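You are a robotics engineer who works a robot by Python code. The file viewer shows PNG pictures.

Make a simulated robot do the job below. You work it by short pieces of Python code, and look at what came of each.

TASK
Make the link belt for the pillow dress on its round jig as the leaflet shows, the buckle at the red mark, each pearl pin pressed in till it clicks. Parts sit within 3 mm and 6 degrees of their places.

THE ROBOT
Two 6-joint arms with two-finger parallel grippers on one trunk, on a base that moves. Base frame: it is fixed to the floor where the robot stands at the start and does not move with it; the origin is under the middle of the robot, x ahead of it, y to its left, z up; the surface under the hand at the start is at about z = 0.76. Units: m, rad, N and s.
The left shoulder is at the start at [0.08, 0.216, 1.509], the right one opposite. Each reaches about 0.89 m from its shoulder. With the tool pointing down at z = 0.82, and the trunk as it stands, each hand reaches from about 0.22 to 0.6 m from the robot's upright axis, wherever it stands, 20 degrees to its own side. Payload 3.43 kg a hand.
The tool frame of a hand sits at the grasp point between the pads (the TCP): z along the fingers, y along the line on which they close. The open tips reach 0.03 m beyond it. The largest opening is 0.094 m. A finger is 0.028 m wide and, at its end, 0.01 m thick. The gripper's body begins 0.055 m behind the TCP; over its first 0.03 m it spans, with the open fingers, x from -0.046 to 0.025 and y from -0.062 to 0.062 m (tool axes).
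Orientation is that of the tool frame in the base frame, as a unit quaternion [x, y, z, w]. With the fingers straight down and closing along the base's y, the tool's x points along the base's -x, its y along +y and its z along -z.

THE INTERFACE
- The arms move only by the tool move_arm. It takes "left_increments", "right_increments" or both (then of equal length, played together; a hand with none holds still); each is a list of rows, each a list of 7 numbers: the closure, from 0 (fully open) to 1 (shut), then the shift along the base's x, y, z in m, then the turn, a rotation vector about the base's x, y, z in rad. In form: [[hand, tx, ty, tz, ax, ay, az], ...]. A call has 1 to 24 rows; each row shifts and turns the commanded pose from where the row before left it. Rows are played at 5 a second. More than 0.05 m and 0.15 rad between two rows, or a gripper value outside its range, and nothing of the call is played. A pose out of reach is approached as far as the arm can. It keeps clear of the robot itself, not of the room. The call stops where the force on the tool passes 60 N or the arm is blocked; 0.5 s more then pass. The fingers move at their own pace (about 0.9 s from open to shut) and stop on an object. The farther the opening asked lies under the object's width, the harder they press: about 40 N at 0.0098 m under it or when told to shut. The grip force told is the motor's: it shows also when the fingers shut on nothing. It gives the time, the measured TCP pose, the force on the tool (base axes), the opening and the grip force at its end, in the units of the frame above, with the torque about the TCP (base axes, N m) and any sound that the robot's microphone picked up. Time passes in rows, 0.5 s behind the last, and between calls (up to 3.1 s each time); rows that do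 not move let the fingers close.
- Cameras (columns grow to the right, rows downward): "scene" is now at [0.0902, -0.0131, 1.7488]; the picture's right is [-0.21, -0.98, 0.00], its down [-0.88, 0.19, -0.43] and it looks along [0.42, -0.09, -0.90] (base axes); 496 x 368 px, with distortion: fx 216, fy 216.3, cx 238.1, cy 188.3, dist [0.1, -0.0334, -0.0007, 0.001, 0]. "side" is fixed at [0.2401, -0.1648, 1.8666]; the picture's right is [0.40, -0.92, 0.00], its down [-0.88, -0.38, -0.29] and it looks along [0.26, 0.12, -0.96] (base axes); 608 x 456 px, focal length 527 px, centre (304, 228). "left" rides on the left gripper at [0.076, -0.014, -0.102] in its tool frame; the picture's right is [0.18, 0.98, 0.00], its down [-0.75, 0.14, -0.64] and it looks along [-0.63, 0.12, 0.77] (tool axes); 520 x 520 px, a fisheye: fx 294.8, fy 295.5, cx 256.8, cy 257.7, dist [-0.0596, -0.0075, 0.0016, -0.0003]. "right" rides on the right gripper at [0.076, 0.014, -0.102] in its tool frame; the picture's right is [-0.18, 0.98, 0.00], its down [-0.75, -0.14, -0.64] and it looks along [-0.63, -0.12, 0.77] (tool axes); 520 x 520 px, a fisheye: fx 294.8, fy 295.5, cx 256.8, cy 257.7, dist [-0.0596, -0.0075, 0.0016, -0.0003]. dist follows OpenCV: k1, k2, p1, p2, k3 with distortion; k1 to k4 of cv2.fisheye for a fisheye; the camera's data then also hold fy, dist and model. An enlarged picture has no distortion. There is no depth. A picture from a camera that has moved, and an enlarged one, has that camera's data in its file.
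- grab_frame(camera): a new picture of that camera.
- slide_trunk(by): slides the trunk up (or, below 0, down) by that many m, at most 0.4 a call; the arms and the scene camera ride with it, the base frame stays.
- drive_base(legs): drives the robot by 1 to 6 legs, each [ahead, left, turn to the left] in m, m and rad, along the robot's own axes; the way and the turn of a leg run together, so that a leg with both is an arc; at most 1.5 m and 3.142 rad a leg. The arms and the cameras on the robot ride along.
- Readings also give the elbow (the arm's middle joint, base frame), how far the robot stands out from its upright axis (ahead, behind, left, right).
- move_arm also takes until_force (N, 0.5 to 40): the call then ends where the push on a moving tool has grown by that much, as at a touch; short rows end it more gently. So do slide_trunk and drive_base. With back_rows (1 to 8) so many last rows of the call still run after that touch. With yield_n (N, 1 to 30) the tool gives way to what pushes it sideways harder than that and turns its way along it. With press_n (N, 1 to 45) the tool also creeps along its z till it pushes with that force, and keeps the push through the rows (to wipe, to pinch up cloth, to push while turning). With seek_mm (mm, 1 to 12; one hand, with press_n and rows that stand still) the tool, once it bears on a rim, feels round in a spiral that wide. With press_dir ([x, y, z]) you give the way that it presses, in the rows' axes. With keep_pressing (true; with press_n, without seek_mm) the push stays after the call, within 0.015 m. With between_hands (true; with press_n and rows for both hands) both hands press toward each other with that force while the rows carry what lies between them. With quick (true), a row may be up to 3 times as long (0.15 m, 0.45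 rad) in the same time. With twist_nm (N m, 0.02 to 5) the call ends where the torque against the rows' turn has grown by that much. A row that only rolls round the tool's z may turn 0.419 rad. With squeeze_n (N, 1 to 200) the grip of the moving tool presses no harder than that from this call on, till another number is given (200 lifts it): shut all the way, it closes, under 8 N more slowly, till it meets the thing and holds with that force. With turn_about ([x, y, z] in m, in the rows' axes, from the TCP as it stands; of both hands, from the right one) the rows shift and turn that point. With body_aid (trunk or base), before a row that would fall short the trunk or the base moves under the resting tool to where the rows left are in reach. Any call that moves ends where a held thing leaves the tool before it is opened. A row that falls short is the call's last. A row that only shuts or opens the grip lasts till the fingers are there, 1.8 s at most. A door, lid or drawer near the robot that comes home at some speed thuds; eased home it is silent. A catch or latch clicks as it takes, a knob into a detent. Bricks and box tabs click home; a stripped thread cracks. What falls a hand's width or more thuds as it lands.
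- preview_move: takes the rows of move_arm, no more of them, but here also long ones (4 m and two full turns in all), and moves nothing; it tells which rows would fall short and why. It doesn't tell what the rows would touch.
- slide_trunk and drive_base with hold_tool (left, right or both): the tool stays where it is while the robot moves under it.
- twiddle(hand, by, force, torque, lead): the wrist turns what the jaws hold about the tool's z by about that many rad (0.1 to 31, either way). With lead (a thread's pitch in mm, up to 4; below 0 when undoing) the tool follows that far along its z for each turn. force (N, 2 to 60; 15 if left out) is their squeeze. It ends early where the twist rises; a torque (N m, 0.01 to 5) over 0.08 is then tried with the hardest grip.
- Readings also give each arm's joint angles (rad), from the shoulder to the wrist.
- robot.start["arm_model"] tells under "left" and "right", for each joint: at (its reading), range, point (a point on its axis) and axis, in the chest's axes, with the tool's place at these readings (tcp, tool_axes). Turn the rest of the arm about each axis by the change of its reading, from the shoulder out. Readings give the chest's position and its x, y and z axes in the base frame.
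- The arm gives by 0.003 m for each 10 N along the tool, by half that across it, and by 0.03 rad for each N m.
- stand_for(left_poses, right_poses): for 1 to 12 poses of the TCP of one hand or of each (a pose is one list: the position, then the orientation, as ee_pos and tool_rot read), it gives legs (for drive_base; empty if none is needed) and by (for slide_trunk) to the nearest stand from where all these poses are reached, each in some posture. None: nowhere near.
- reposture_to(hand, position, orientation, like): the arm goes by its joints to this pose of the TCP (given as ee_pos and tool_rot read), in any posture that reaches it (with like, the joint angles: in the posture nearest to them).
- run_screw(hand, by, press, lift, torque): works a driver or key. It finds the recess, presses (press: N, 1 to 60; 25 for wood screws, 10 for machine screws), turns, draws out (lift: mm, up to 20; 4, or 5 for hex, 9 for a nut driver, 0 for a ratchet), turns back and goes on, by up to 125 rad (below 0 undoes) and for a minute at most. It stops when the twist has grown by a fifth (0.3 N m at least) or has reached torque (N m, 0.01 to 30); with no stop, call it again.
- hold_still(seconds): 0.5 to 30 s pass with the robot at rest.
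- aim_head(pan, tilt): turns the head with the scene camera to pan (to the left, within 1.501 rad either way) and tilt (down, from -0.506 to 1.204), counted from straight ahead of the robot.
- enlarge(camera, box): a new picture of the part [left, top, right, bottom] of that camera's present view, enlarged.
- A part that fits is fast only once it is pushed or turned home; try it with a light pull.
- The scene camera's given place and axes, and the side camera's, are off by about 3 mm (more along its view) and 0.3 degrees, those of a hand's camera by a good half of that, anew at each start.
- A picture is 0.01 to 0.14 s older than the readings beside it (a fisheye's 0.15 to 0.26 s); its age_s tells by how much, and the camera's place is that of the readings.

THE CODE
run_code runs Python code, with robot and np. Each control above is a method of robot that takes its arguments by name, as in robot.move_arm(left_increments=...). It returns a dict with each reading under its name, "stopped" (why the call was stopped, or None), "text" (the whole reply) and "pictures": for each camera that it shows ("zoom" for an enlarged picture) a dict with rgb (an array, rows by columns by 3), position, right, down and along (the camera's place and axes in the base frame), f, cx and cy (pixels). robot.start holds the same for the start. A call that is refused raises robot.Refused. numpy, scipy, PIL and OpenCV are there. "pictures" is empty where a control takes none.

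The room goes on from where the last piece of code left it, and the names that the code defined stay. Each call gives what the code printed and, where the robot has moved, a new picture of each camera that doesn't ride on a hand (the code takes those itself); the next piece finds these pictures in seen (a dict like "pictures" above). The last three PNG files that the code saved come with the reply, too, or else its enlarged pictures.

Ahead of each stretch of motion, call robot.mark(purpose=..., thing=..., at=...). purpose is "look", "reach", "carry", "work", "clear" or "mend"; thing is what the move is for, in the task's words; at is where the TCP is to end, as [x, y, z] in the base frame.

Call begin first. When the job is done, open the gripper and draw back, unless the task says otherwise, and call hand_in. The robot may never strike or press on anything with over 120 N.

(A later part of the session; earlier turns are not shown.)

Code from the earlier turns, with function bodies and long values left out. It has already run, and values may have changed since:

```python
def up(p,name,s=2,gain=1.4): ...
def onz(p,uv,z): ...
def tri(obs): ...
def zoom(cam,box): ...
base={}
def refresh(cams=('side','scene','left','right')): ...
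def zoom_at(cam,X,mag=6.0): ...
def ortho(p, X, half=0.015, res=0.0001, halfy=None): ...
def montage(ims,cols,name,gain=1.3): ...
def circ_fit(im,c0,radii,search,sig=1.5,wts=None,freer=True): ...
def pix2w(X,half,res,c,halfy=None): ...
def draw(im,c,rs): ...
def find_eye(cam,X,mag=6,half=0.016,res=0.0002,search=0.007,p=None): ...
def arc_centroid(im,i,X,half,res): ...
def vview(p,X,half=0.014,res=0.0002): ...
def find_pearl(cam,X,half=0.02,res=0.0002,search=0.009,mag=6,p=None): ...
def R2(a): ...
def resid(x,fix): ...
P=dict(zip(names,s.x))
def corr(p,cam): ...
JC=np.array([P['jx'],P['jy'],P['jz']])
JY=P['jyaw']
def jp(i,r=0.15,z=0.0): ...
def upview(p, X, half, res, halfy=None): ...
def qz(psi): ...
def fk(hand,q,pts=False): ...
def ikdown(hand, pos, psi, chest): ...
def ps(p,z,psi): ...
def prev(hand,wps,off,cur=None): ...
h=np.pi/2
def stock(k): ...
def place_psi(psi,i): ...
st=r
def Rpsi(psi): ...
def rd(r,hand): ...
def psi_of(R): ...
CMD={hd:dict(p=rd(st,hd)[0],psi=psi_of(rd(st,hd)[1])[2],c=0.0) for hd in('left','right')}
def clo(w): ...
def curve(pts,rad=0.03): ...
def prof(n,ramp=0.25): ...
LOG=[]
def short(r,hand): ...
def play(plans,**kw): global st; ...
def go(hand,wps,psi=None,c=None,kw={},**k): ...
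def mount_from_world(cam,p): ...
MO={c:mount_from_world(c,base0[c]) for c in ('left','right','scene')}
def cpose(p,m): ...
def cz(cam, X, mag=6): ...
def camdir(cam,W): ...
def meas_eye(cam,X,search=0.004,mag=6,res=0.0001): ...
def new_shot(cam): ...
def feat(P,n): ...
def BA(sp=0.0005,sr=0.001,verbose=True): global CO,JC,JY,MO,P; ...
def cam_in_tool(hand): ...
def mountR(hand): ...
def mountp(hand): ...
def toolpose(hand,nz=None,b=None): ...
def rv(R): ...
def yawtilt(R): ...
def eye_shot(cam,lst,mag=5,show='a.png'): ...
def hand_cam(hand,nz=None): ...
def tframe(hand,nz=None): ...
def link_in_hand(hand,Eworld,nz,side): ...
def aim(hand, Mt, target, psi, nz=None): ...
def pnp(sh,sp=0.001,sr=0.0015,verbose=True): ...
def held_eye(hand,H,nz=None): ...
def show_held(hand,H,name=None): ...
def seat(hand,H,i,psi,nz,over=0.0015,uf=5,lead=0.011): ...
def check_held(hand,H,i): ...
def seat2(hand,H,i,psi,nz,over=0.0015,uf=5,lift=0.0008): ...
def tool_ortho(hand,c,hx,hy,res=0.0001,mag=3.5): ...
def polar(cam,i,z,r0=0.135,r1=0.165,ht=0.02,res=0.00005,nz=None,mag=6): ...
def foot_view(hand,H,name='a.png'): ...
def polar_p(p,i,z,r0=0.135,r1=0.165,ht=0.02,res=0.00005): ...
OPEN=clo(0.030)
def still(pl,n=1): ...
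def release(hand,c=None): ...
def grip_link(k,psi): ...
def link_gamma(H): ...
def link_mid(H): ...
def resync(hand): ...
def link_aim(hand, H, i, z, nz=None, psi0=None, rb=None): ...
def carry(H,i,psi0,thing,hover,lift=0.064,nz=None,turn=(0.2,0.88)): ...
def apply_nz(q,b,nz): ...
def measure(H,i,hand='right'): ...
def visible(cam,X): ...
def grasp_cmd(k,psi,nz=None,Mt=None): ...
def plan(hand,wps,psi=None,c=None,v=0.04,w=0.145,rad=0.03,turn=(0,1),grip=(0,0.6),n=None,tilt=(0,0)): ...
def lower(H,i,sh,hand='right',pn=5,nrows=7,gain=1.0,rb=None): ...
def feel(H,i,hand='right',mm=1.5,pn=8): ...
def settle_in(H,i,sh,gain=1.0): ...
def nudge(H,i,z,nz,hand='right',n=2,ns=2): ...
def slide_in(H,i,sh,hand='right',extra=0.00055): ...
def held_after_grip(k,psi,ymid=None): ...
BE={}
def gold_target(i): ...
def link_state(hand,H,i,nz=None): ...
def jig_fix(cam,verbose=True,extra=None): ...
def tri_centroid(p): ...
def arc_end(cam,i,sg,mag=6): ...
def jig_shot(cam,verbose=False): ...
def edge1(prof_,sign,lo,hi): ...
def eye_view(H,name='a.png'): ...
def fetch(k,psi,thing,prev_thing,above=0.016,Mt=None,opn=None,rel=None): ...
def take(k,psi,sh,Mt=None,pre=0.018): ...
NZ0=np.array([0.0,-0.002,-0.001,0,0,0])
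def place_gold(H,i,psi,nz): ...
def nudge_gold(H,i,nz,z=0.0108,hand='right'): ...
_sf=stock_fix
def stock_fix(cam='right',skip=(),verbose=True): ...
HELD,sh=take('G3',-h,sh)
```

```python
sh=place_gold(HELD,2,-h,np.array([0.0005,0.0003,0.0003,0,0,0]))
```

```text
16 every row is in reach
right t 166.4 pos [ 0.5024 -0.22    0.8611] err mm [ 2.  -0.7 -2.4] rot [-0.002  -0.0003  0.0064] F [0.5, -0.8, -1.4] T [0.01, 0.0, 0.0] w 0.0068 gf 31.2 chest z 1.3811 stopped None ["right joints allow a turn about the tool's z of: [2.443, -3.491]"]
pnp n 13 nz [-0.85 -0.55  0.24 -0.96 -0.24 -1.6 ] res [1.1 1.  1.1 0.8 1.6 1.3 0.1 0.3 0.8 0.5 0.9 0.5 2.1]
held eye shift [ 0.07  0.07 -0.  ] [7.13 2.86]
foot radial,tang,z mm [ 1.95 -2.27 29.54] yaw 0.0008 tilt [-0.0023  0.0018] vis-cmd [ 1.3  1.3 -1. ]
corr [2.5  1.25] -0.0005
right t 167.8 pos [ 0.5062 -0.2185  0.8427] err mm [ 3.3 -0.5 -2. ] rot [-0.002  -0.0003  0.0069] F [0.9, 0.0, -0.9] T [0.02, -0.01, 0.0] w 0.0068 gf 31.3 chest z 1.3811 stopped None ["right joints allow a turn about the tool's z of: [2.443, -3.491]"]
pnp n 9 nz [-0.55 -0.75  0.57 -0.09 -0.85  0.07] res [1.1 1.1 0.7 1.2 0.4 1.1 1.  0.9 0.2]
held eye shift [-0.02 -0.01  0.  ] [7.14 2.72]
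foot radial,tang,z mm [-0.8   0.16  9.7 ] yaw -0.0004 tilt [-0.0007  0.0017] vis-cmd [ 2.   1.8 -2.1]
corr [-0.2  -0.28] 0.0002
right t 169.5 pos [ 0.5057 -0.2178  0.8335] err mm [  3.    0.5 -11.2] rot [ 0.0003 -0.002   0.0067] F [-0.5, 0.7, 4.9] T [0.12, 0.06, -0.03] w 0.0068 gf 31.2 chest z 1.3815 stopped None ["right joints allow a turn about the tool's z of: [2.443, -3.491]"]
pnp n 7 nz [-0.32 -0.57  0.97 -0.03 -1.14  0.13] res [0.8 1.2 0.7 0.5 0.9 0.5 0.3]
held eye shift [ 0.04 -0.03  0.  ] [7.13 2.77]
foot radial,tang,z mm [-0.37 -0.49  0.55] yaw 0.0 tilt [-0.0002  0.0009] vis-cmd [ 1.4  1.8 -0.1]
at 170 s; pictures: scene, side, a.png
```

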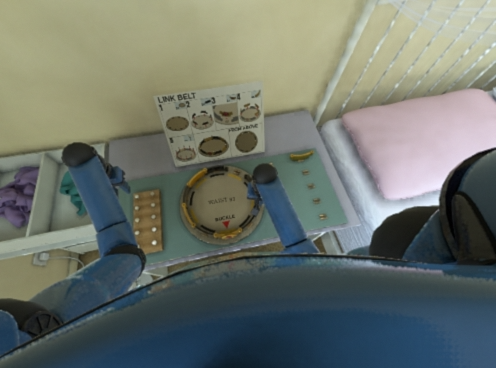

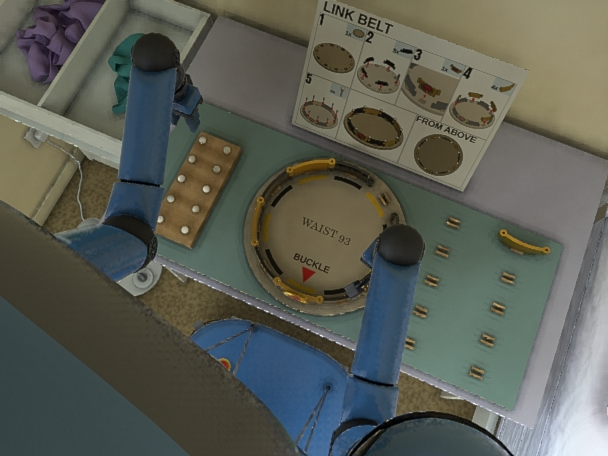

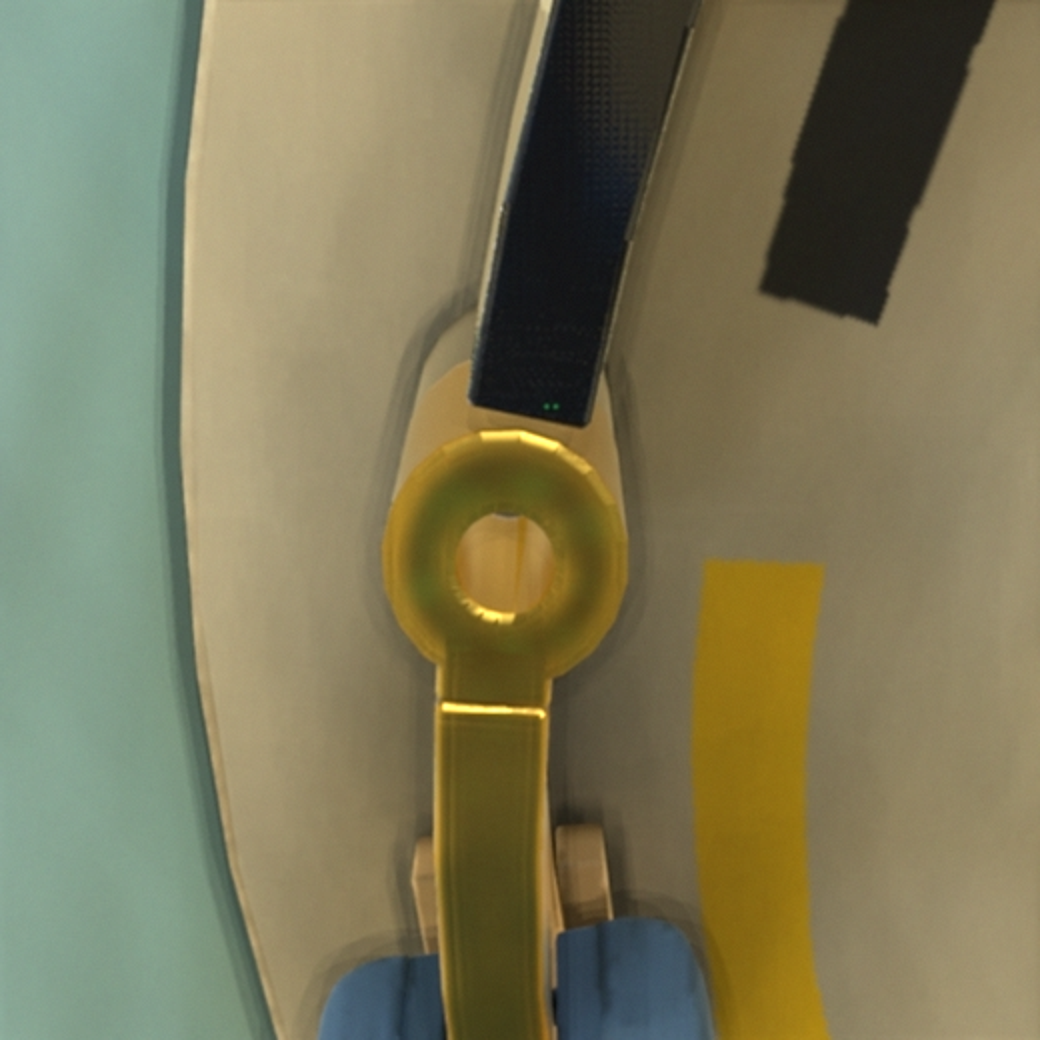

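```python
NZ0=np.array([0.0,-0.0005,0.0,0,0,0])
sh=fetch('G2',-h,'gold link','gold link'); nzp=sh['nz'].copy()
HELD,sh=take('G2',-h,sh)
```

```text
right t 170.8 pos [ 0.5062 -0.2178  0.8332] err mm [ 3.5  0.5 -0.3] rot [-0.002  -0.0003  0.0047] F [-0.1, 0.9, 0.2] T [0.01, 0.0, -0.01] w 0.0297 gf 0.0 chest z 1.3811 stopped None ["right joints allow a turn about the tool's z of: [2.443, -3.491]"]
18 every row is in reach
right t 174.4 pos [ 0.6877 -0.4685  0.8366] err mm [3.  0.5 1.9] rot [-0.0085 -0.      0.0044] F [-0.3, 0.0, -0.6] T [0.01, 0.0, -0.04] w 0.0297 gf 0.0 chest z 1.3811 stopped None ["right joints allow a turn about the tool's z of: [1.745, -4.189]"]
[('G2', 0)]
pnp n 1 nz [ 1.29  0.23  0.16 -0.08  0.29  0.14] res [0.1]
corr [ -2.95   0.59 -16.52] 0.0035
right t 175.5 pos [ 0.6816 -0.4683  0.8186] err mm [-0.2  0.1  0.4] rot [ 0.     -0.0028  0.0009] F [-0.4, -1.0, -1.0] T [0.0, -0.03, 0.02] w 0.0186 gf 0.1 chest z 1.3811 stopped None ["right joints allow a turn about the tool's z of: [1.745, -4.189]"]
right t 176.4 pos [ 0.684  -0.4673  0.8161] err mm [ 2.2  1.1 -2.1] rot [-0.0028 -0.      0.0009] F [4.2, 1.0, 0.4] T [0.01, -0.15, -0.05] w 0.0071 gf 29.5 chest z 1.3805 stopped None ["right joints allow a turn about the tool's z of: [1.745, -4.189]"]
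no eyes
eye moved [-1.16  0.66  0.  ] radii [7.18 2.88] E [44.37  6.27  7.09] gamma -0.0
at 176 s; pictures: scene, side, a.png
```

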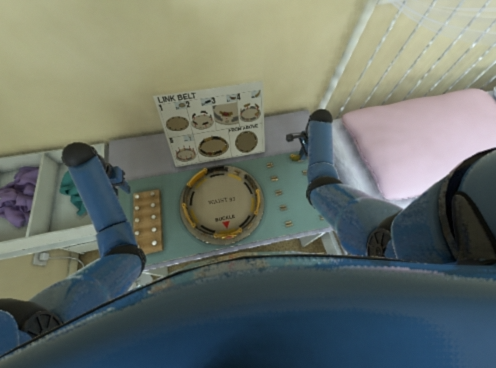

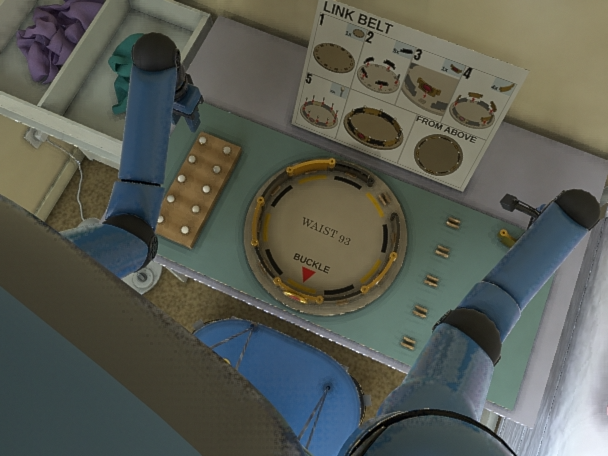

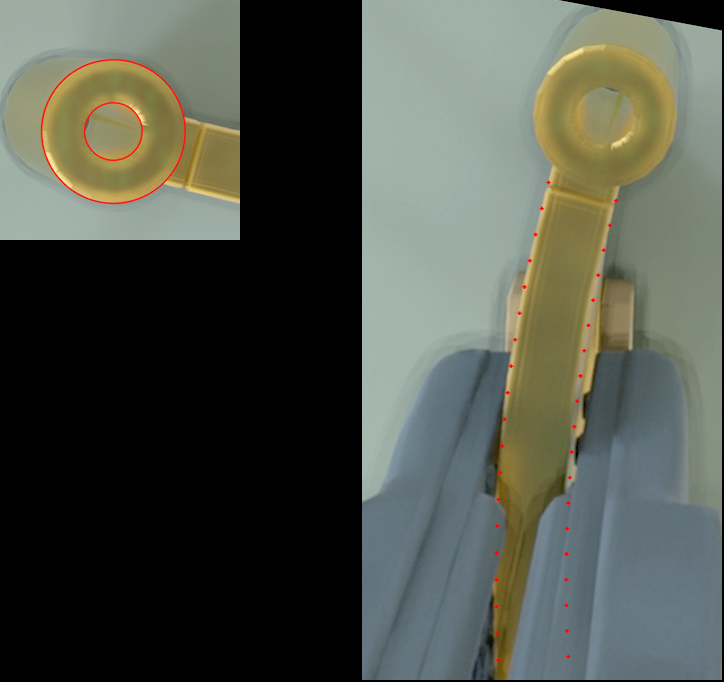

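```python
sh=place_gold(HELD,4,-h,NZ0)
```

```text
29 every row is in reach
right t 182.6 pos [ 0.6709 -0.1665  0.8596] err mm [ 2.3  0.2 -0.5] rot [-0.0036 -0.0027  0.0003] F [-0.5, 0.0, 0.0] T [-0.01, 0.02, 0.0] w 0.007 gf 29.4 chest z 1.381 stopped None ["right joints allow a turn about the tool's z of: [3.665, -2.269]"]
pnp n 12 nz [-0.86 -0.99 -1.82  0.87 -0.74  1.67] res [1.4 2.2 0.4 0.9 1.3 1.  1.  0.8 1.1 0.1 0.6 1. ]
held eye shift [ 0.02  0.16 -0.  ] [7.16 2.9 ]
foot radial,tang,z mm [-0.64 -3.75 28.63] yaw -0.0044 tilt [-0.0002 -0.0026] vis-cmd [0.1 0.2 0.3]
corr [2.22 2.52] 0.0027
right t 184.1 pos [ 0.6728 -0.1643  0.841 ] err mm [ 1.9 -0.1 -1.3] rot [-0.0036 -0.0027  0.0057] F [-0.2, -0.2, 0.2] T [0.0, 0.01, -0.02] w 0.007 gf 29.1 chest z 1.381 stopped None ["right joints allow a turn about the tool's z of: [3.665, -2.269]"]
pnp n 9 nz [-1.26 -1.76 -1.36  2.41 -0.43 -0.69] res [0.9 0.1 1.3 0.9 0.7 0.3 0.2 0.6 0.7]
held eye shift [ 0.   -0.02  0.  ] [7.17 2.88]
foot radial,tang,z mm [ 0.31 -0.89  9.27] yaw 0.0041 tilt [-0.001  -0.0014] vis-cmd [ 0.4 -0.5 -1.3]
corr [0.02 0.7 ] -0.0021
right t 185.7 pos [ 0.672  -0.1638  0.839 ] err mm [ 1.1 -0.3 -3.3] rot [-0.0036 -0.0027  0.0078] F [-0.8, -0.7, 4.7] T [-0.04, 0.04, 0.01] w 0.007 gf 29.8 chest z 1.382 stopped None ["right joints allow a turn about the tool's z of: [3.665, -2.269]"]
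pnp n 8 nz [-0.44 -2.79 -2.52  1.23  1.84 -1.71] res [0.3 0.2 1.1 1.2 0.9 0.4 0.5 0.7]
held eye shift [-0.01  0.   -0.  ] [7.18 2.89]
foot radial,tang,z mm [ 0.64 -0.58  8.31] yaw 0.0039 tilt [-0.0029 -0.0014] vis-cmd [ 0.8 -1.1  1. ]
slide [-0.96  1.21]
right t 187.7 pos [ 0.6731 -0.163   0.8395] err mm [ 3.2 -0.7  0.5] rot [-0.0072 -0.0008  0.006 ] F [-0.5, -1.6, 4.8] T [-0.08, -0.01, -0.04] w 0.007 gf 29.1 chest z 1.382 stopped None ["right joints allow a turn about the tool's z of: [3.665, -2.269]"]
pnp n 8 nz [-0.43 -1.25 -1.57  1.52  0.16 -0.3 ] res [0.6 0.4 1.1 0.9 0.7 0.3 0.6 1.1]
held eye shift [ 0.02 -0.01  0.  ] [7.16 2.88]
foot radial,tang,z mm [ 0.14 -0.01  8.24] yaw 0.0041 tilt [-0.004  -0.0038] vis-cmd [ 1.6 -1.5  1.3]
at 188 s; pictures: scene, side, a.png
```

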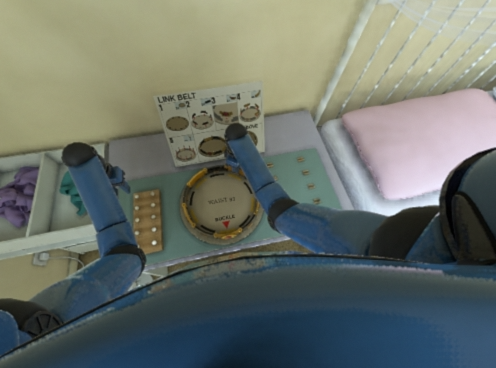

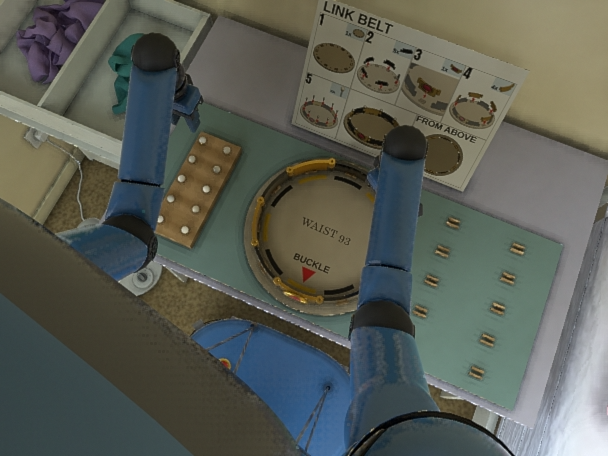

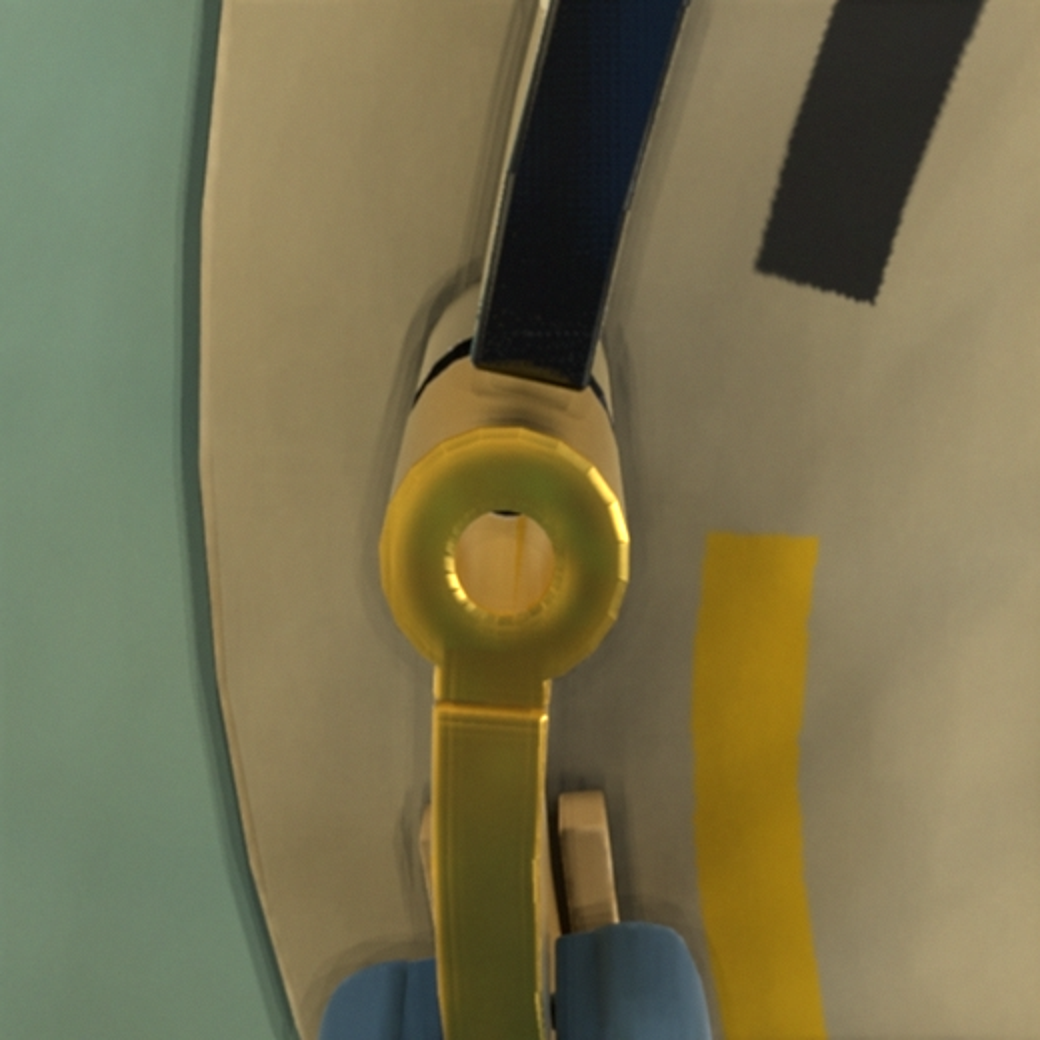

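```python
sh=slide_in(HELD,4,sh,extra=0.0007); eye_view(HELD)
```

```text
slide [-0.92  0.68]
right t 189.7 pos [ 0.6719 -0.1617  0.8314] err mm [ 2.9 -0.1 -7.3] rot [-0.0108 -0.0035  0.006 ] F [3.7, -2.9, 2.0] T [-0.15, -0.06, 0.02] w 0.007 gf 29.4 chest z 1.3807 stopped None ["right joints allow a turn about the tool's z of: [3.665, -2.269]"]
pnp n 7 nz [-0.55 -1.54 -1.32  1.55 -0.67 -0.25] res [0.5 0.4 0.9 0.9 0.5 0.4 1.1]
held eye shift [ 0.05 -0.03  0.  ] [7.18 2.8 ]
foot radial,tang,z mm [-0.58  0.23  0.4 ] yaw 0.0042 tilt [-0.0046 -0.0066] vis-cmd [ 2.  -1.5  0.9]
at 190 s; pictures: scene, side, a.png
```

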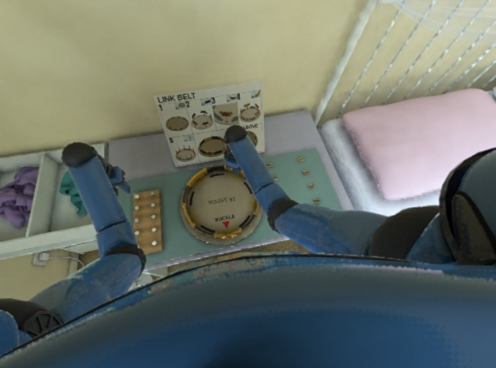

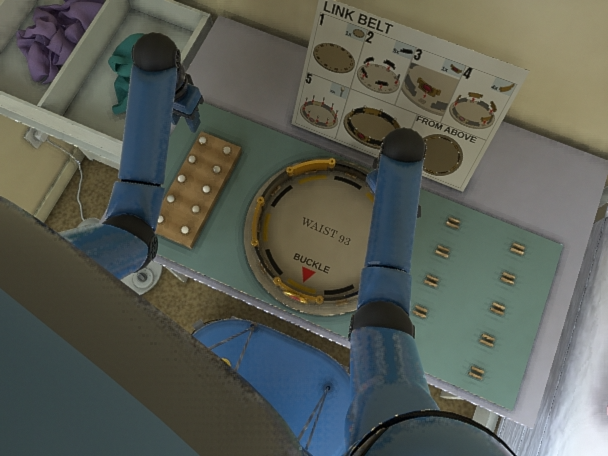

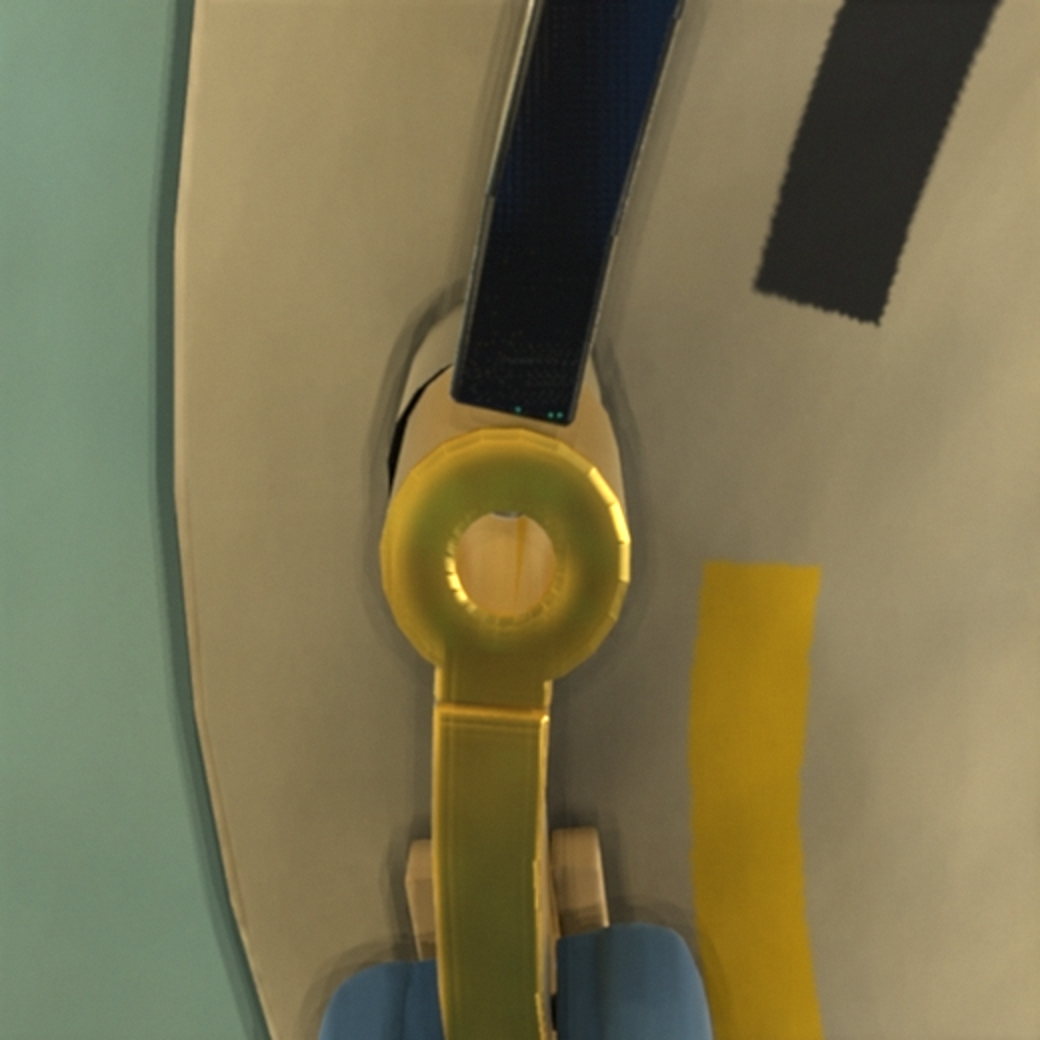

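```python
a=np.pi+4*np.pi/5+JY; d=R2(a)@np.array([0.0015,-0.0002])
r=play({'right':([[1.0,float(d[0]/2),float(d[1]/2),0,0,0,-0.002]]*2+[[1.0,0,0,0,0,0,0]],dict(CMD['right'],p=CMD['right']['p']+[d[0],d[1],0],psi=CMD['right']['psi']-0.004))})
sh=measure(HELD,4); eye_view(HELD)
```

```text
right t 190.3 pos [ 0.6722 -0.1618  0.8314] err mm [2.1 0.8 0.2] rot [-0.0063  0.0009  0.0055] F [0.8, -1.8, 3.7] T [0.01, -0.1, 0.05] w 0.007 gf 29.6 chest z 1.3806 stopped None ["right joints allow a turn about the tool's z of: [3.665, -2.269]"]
pnp n 7 nz [-0.7  -1.65 -0.8   2.02  0.41 -1.22] res [0.5 0.5 1.2 1.1 0.8 0.5 0.7]
held eye shift [-0.  0. -0.] [7.18 2.79]
foot radial,tang,z mm [-0.58  0.22  0.36] yaw -0.0013 tilt [-0.0057 -0.0028] vis-cmd [ 1.1 -0.4  0.9]
at 190 s; pictures: scene, side, a.png
```

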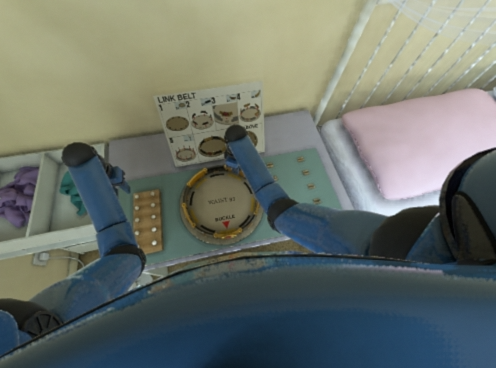

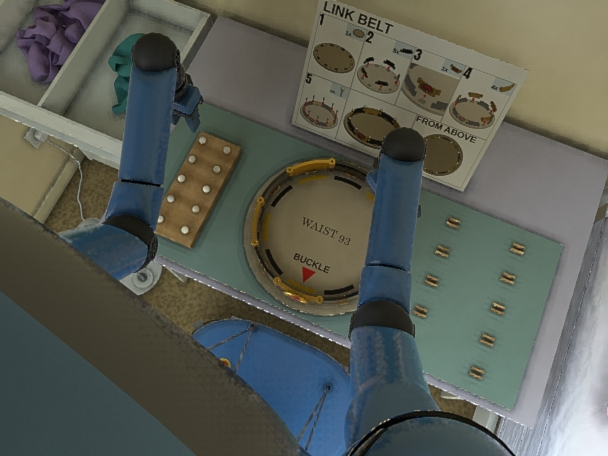

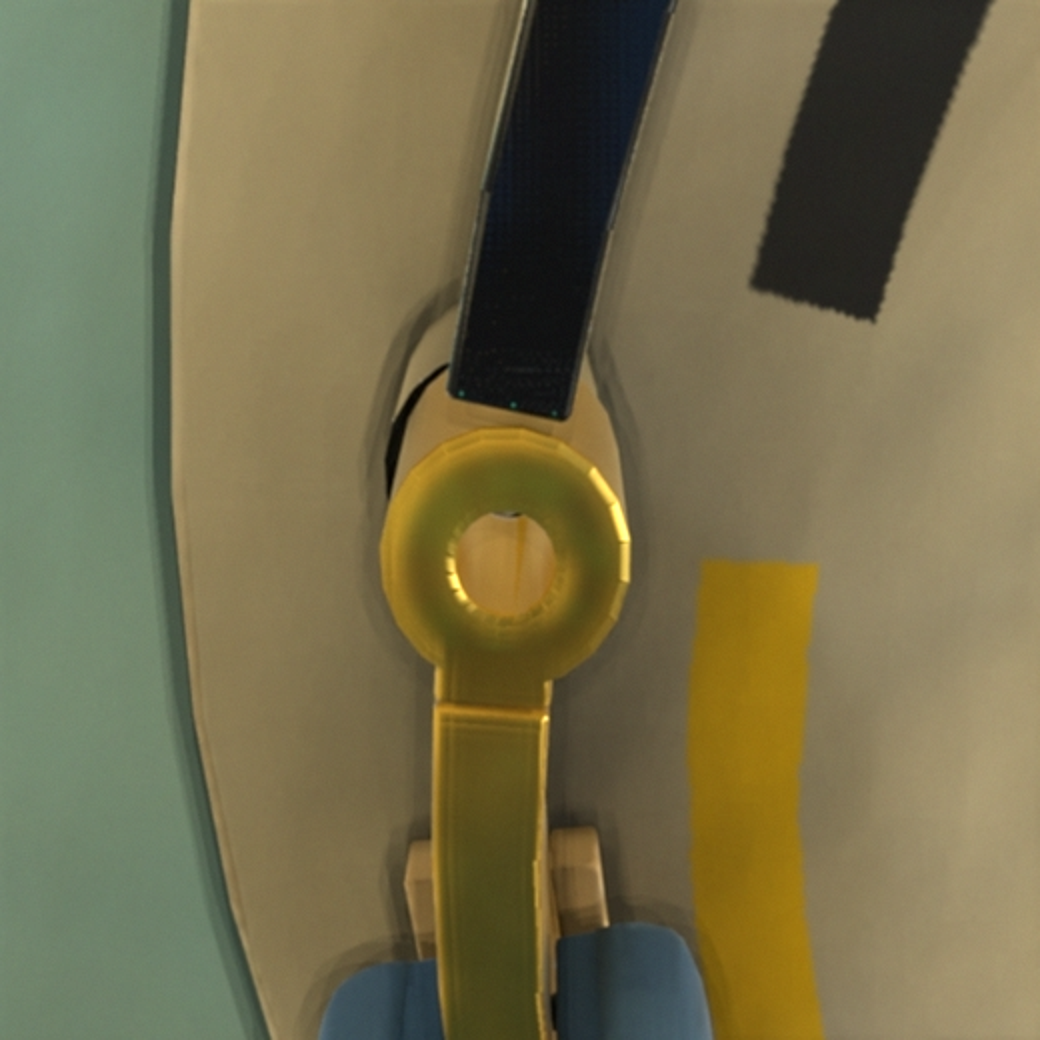

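```python
d=R2(a)@np.array([0.0014,-0.0002])
r=play({'right':([[1.0,float(d[0]/2),float(d[1]/2),0.0005,0,0,0]]*2+[[1.0,0,0,0,0,0,0]]*2,dict(CMD['right'],p=CMD['right']['p']+[d[0],d[1],0.001]))})
sh=measure(HELD,4); eye_view(HELD)
```

```text
right t 191.2 pos [ 0.6732 -0.1642  0.8314] err mm [ 2.1 -0.6 -0.8] rot [ 0.0018 -0.0009  0.0055] F [-1.9, 1.0, 0.8] T [0.14, 0.05, 0.01] w 0.007 gf 29.2 chest z 1.3808 stopped None ["right joints allow a turn about the tool's z of: [3.665, -2.269]"]
pnp n 7 nz [ 0.36 -1.41 -2.13  1.84 -0.17  0.02] res [0.7 0.1 1.2 0.8 0.3 0.5 1.1]
held eye shift [-0.01  0.    0.  ] [7.17 2.8 ]
foot radial,tang,z mm [-0.2  -0.27  0.26] yaw -0.0028 tilt [-0.0008  0.0029] vis-cmd [ 0.3 -0.3 -0.2]
at 191 s; pictures: scene, side, a.png
```

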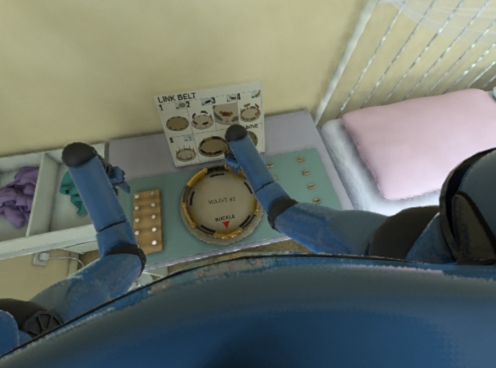

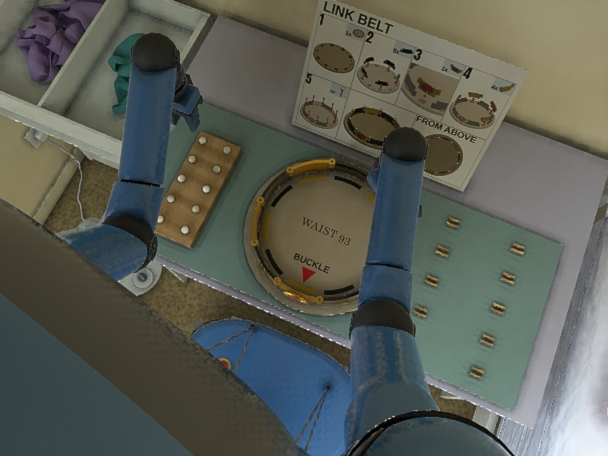

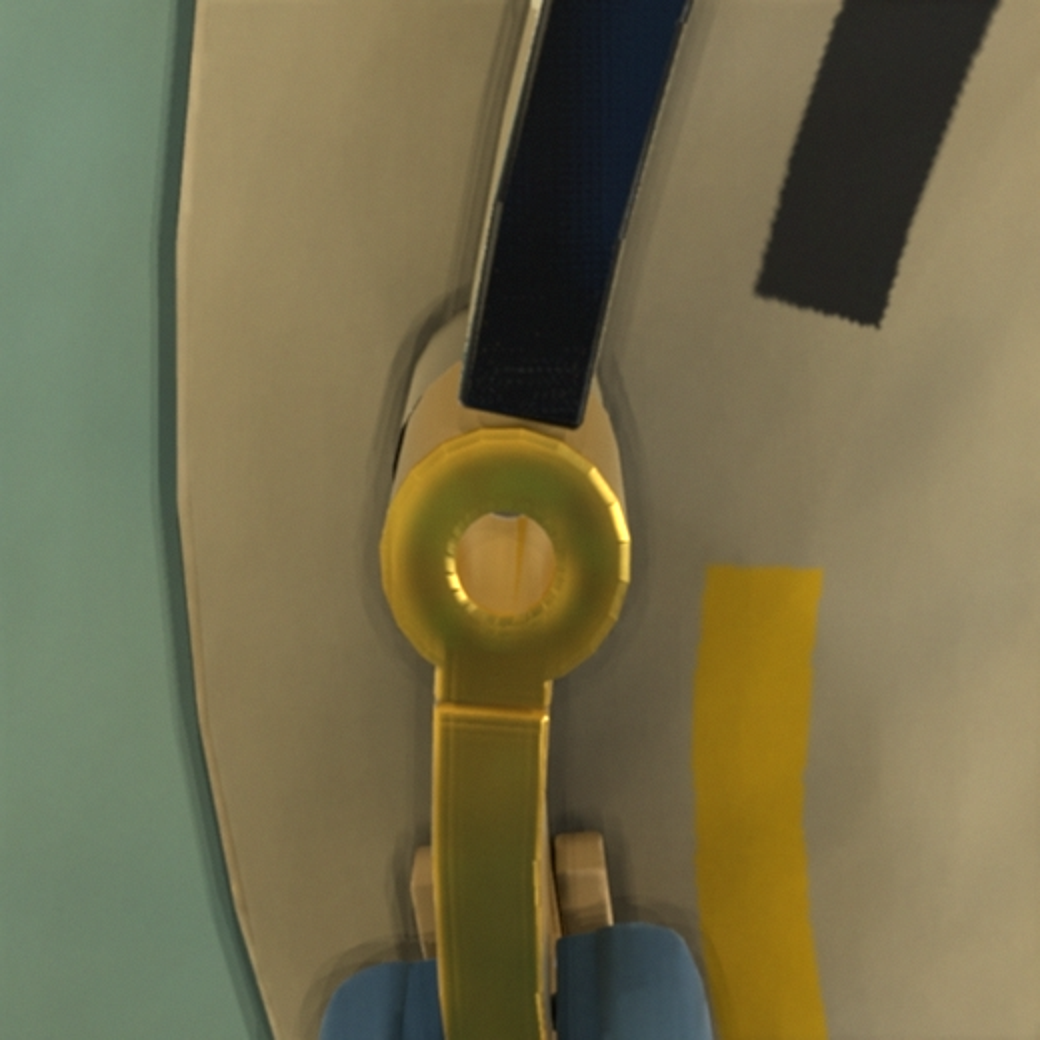

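```python
robot.mark(purpose='clear',thing='gold link',at=[0.56,-0.52,0.90])
release('right'); resync('right'); p0=CMD['right']['p']
def pearl(i): return feat(P,('pearl',i))
PINS=set(range(10))
CMD['left']['p']=np.array(st['left_ee_pos'])
pr_=plan('right',[[p0[0],p0[1],0.895],[0.56,-0.52,0.90]],0.3,OPEN,rad=0.025,turn=(0.25,1))
X=pearl(4); pl_=plan('left',[[X[0],X[1]+0.01,0.885],X+[0,0,0.042]],0.0,clo(0.030),n=len(pr_[0])-2)
pl_=still(pl_,2)
print(robot.preview_move(left_increments=pl_[0],right_increments=pr_[0])['text'])
robot.mark(purpose='reach',thing='pearl pin',at=(X+[0,0,0.024]).tolist())
r=play({'left':pl_,'right':pr_})
refresh(); up(base['left'],'a.png',2,1.1)
ims=[]; GE={}
for i in range(10):
    X=jp(i+.5,0.15,0.040); W,rs,im=meas_eye('side',X,search=0.002); a=np.pi+(i+.5)*np.pi/5+JY; GE[i]=W
    print(i+.5,(R2(-a)@(W-X)[:2]*1000).round(2),'vs black',(R2(-a)@(W-BE[i])[:2]*1000).round(2),(rs*1000).round(2)); ims.append(im)
montage(ims,5,'b.png',1.0)
up(cz('side',JC,2.4),'c.png',2,1.4)
```

```text
right t 192.0 pos [ 0.6735 -0.1645  0.831 ] err mm [ 2.4 -0.9 -1.2] rot [0.0027 0.0009 0.0028] F [1.0, -0.4, 0.3] T [-0.01, 0.01, 0.01] w 0.03 gf 0.0 chest z 1.3821 stopped None ["right joints allow a turn about the tool's z of: [3.665, -2.269]"]
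every row is in reach
left t 195.4 pos [0.6314 0.1941 0.8544] err mm [-1.1 -0.   0.7] rot [0.006 0.    0.   ] F [0.7, -1.0, 0.0] T [-0.02, -0.04, 0.02] w 0.0301 gf 0.0 chest z 1.3821 stopped None ["left joints allow a turn about the tool's z of: [2.793, -2.967]", "right joints allow a turn about the tool's z of: [3.84, -2.094]"]
right t 195.4 pos [ 0.5636 -0.5191  0.8999] err mm [ 3.6  0.9 -0.1] rot [ 0.0014 -0.0043  0.0053] F [-0.3, 0.4, 0.3] T [-0.01, -0.03, 0.03] w 0.03 gf 0.0 chest z 1.3821 stopped None ["left joints allow a turn about the tool's z of: [2.793, -2.967]", "right joints allow a turn about the tool's z of: [3.84, -2.094]"]
0.5 [0.24 0.44] vs black [0.71 0.08] [7.23 2.83]
1.5 [-0.12  0.23] vs black [-0.13 -0.28] [7.22 2.82]
2.5 [-0.26  0.33] vs black [0.32 0.11] [7.24 2.79]
3.5 [-0.26 -0.54] vs black [-0.53 -0.84] [7.23 2.76]
4.5 [ 0.07 -0.45] vs black [0.23 0.04] [7.24 2.74]
5.5 [-0.49  0.32] vs black [0.01 0.7 ] [7.25 2.75]
6.5 [0.38 0.35] vs black [-0.01  0.59] [7.2  2.75]
7.5 [-0.22 -0.25] vs black [ 0.45 -0.02] [7.22 2.77]
8.5 [ 0.29 -0.27] vs black [0.35 0.16] [7.21 2.8 ]
9.5 [-0.18  0.43] vs black [0.24 0.77] [7.22 2.82]
at 195 s; pictures: scene, side, a.png, b.png, c.png
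```

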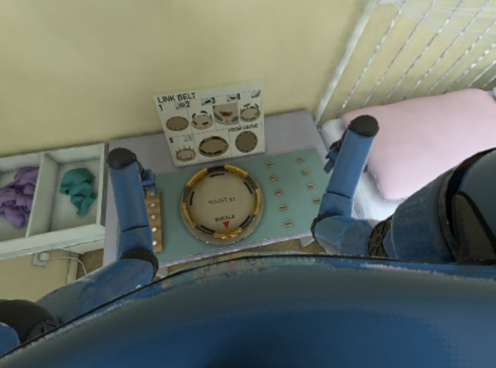

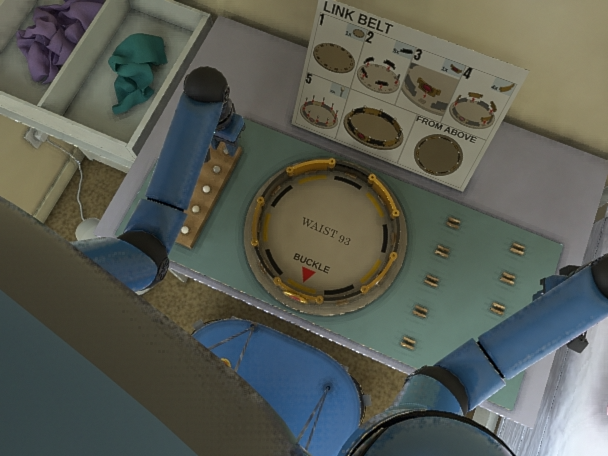

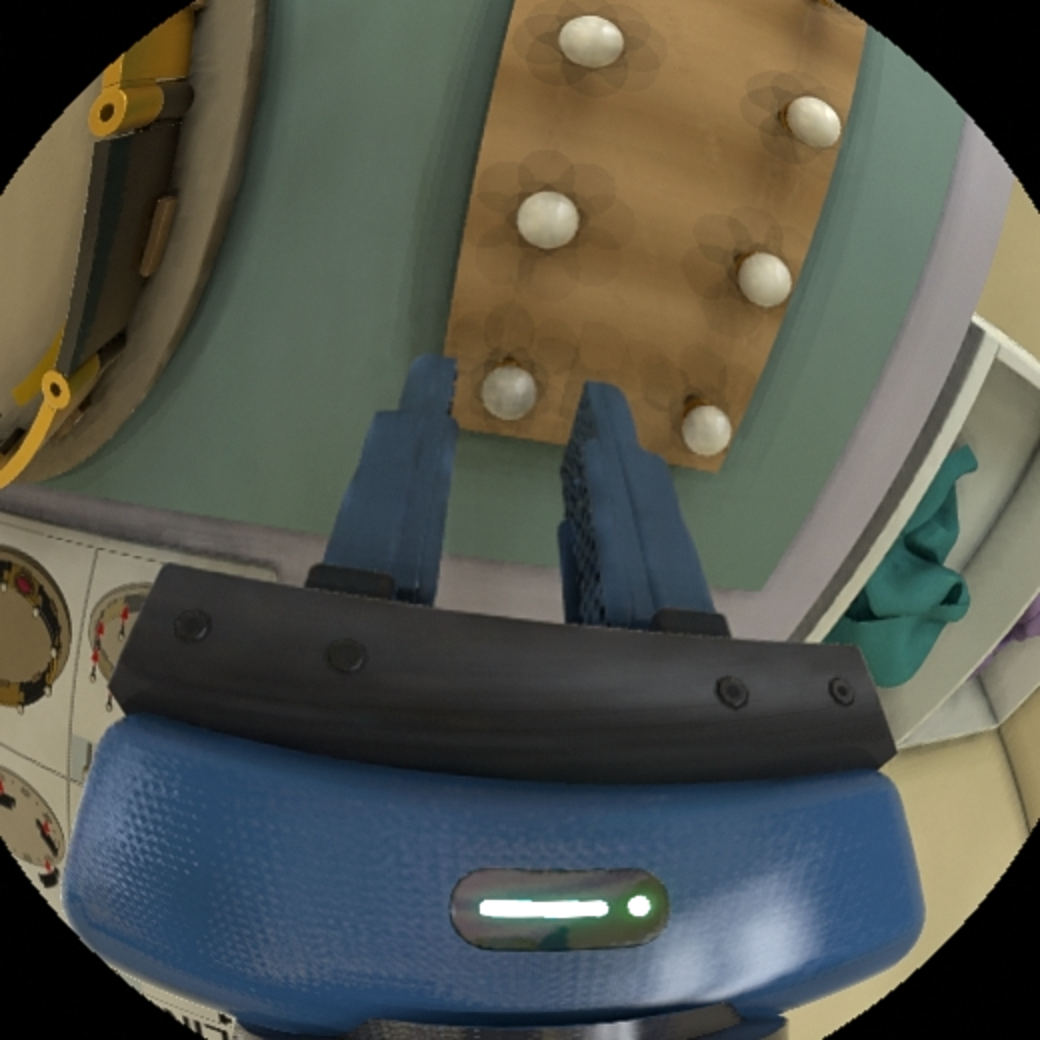

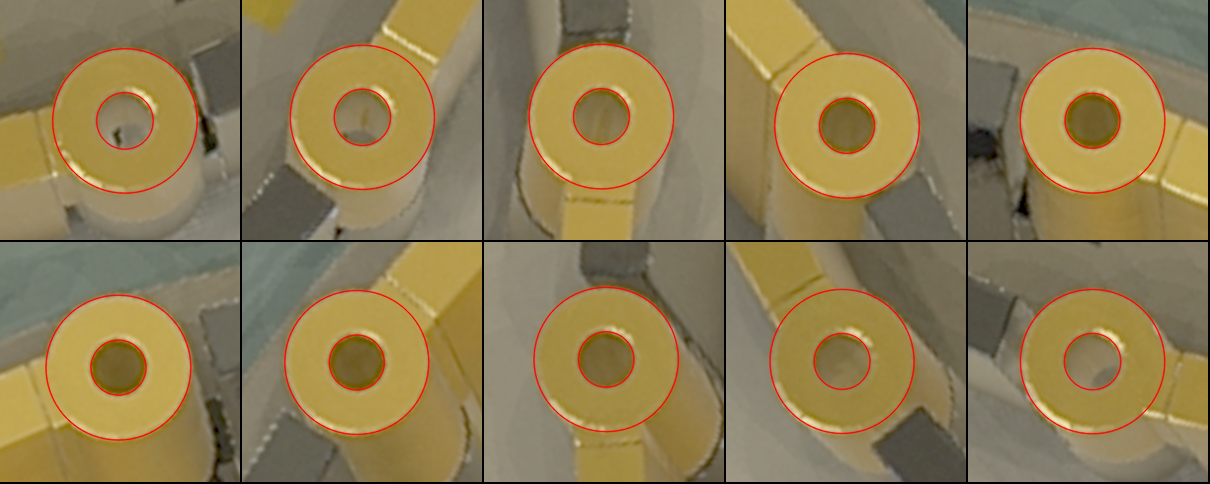

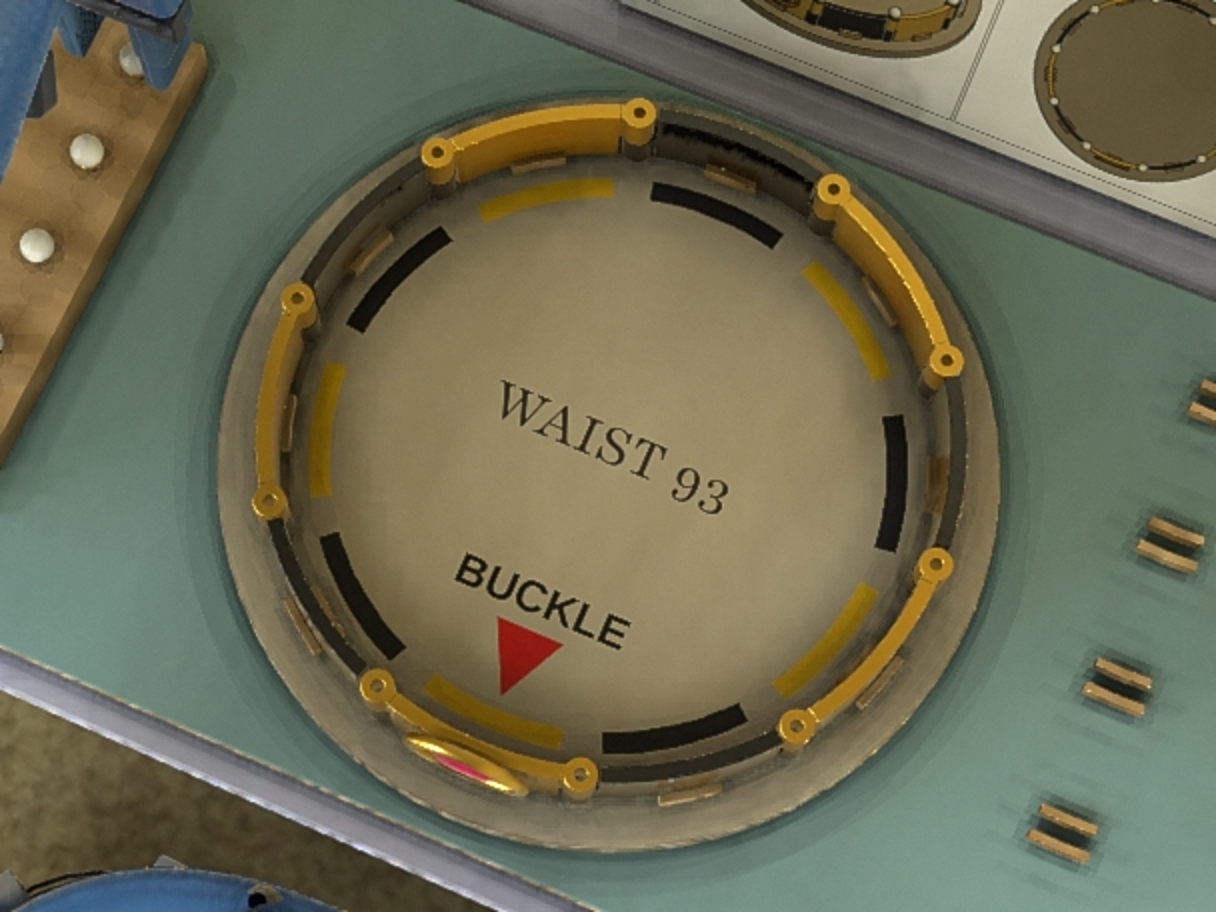

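```python
def meas_pearl(cam,X,search=0.005,mag=5,res=0.0001,r0=0.0074):
    p=cz(cam,X,mag); half=0.014; im,back=vview(p,X,half,res); n=im.shape[0]
    b=np.stack([im[...,2],im[...,0],im[...,1]],-1)
    c,rs,s=circ_fit(b,(n/2-.5,n/2-.5),[r0/res],search/res,sig=1.5)
    return back(c),rs[0]*res,draw(im,c,rs)
def pearl_fix(cam='left',skip=(),show=None,verbose=True):
    m0=MO[cam].copy(); tot=np.zeros(6)
    try:
        for it in range(2):
            MO[cam]=m0+tot; sh=new_shot(cam); used=[]; ims=[]
            for i in sorted(PINS):
                X=pearl(i)
                if i in skip or not visible(cam,X): continue
                W,r_,im=meas_pearl(cam,X); ims.append(im)
                if abs(r_-0.00745)<0.0002: sh['obs'].append((('pearl',i),camdir(cam,W),0.0001)); used.append((i,round(r_*1000,2)))
            for i in range(10):
                X=GE[i]
                if i in DONE or not visible(cam,X) or np.linalg.norm(X-base[cam]['position'])>0.24: continue
                W,rs,im=meas_eye(cam,X,mag=6); ims.append(im)
                if abs(rs[0]-0.0072)<0.0002 and abs(rs[1]-0.0028)<0.00025: sh['obs'].append((('xyz',tuple(X)),camdir(cam,W),0.0002)); used.append(('eye',i))
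            MO[cam]=m0
            if not sh['obs']: sh['nz']=np.zeros(6); print('no marks'); return sh
            tot=pnp(sh,verbose=False).copy()
    finally: MO[cam]=m0
    if verbose: print(used)
    pnp(sh,verbose=verbose)
    if show: montage(ims,5,show,1.0)
    return sh
_feat2=feat
def feat(P,n): return np.array(n[1]) if n[0]=='xyz' else _feat2(P,n)
DONE=set()
sh=pearl_fix(show='a.png')
im,f=tool_ortho('left',[0.008,0,0.03],0.016,0.032,res=0.00007,mag=3.5)
for y in(-0.015,0,0.015):
    u,v=f(0,y); im[::5,int(round(u))]=(255,0,0)
for x in(0,0.014):
    u,v=f(x,0); im[int(round(v)),::5]=(255,0,0)
montage([im],1,'b.png',1.0)
tp,R=tframe('left',sh['nz']); print('pearl in tool',R.T@(pearl(4)-tp)*1000,yawtilt(R),yawtilt(toolpose('left')[1]))
X=pearl(9)-[0,0,0.01]; montage([upview(cz('left',X),X,0.02,0.00006)],1,'c.png',1.3)
```

```text
[(3, np.float64(7.43)), (4, np.float64(7.44)), (7, np.float64(7.44)), (8, np.float64(7.43)), ('eye', 6)]
pnp n 5 nz [ 0.05  0.18  1.37 -0.47  1.04 -1.41] res [0.1 0.3 0.5 0.3 0.4]
pearl in tool [ 0.2367658  -1.1699151  41.72773134] (np.float64(0.0025606683263856922), array([0.00705364, 0.00087871])) (np.float64(0.00039341094682075143), array([0.00653356, 0.00224582]))
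elev 55.4 az 44.2
at 195 s; pictures: a.png, b.png, c.png
```

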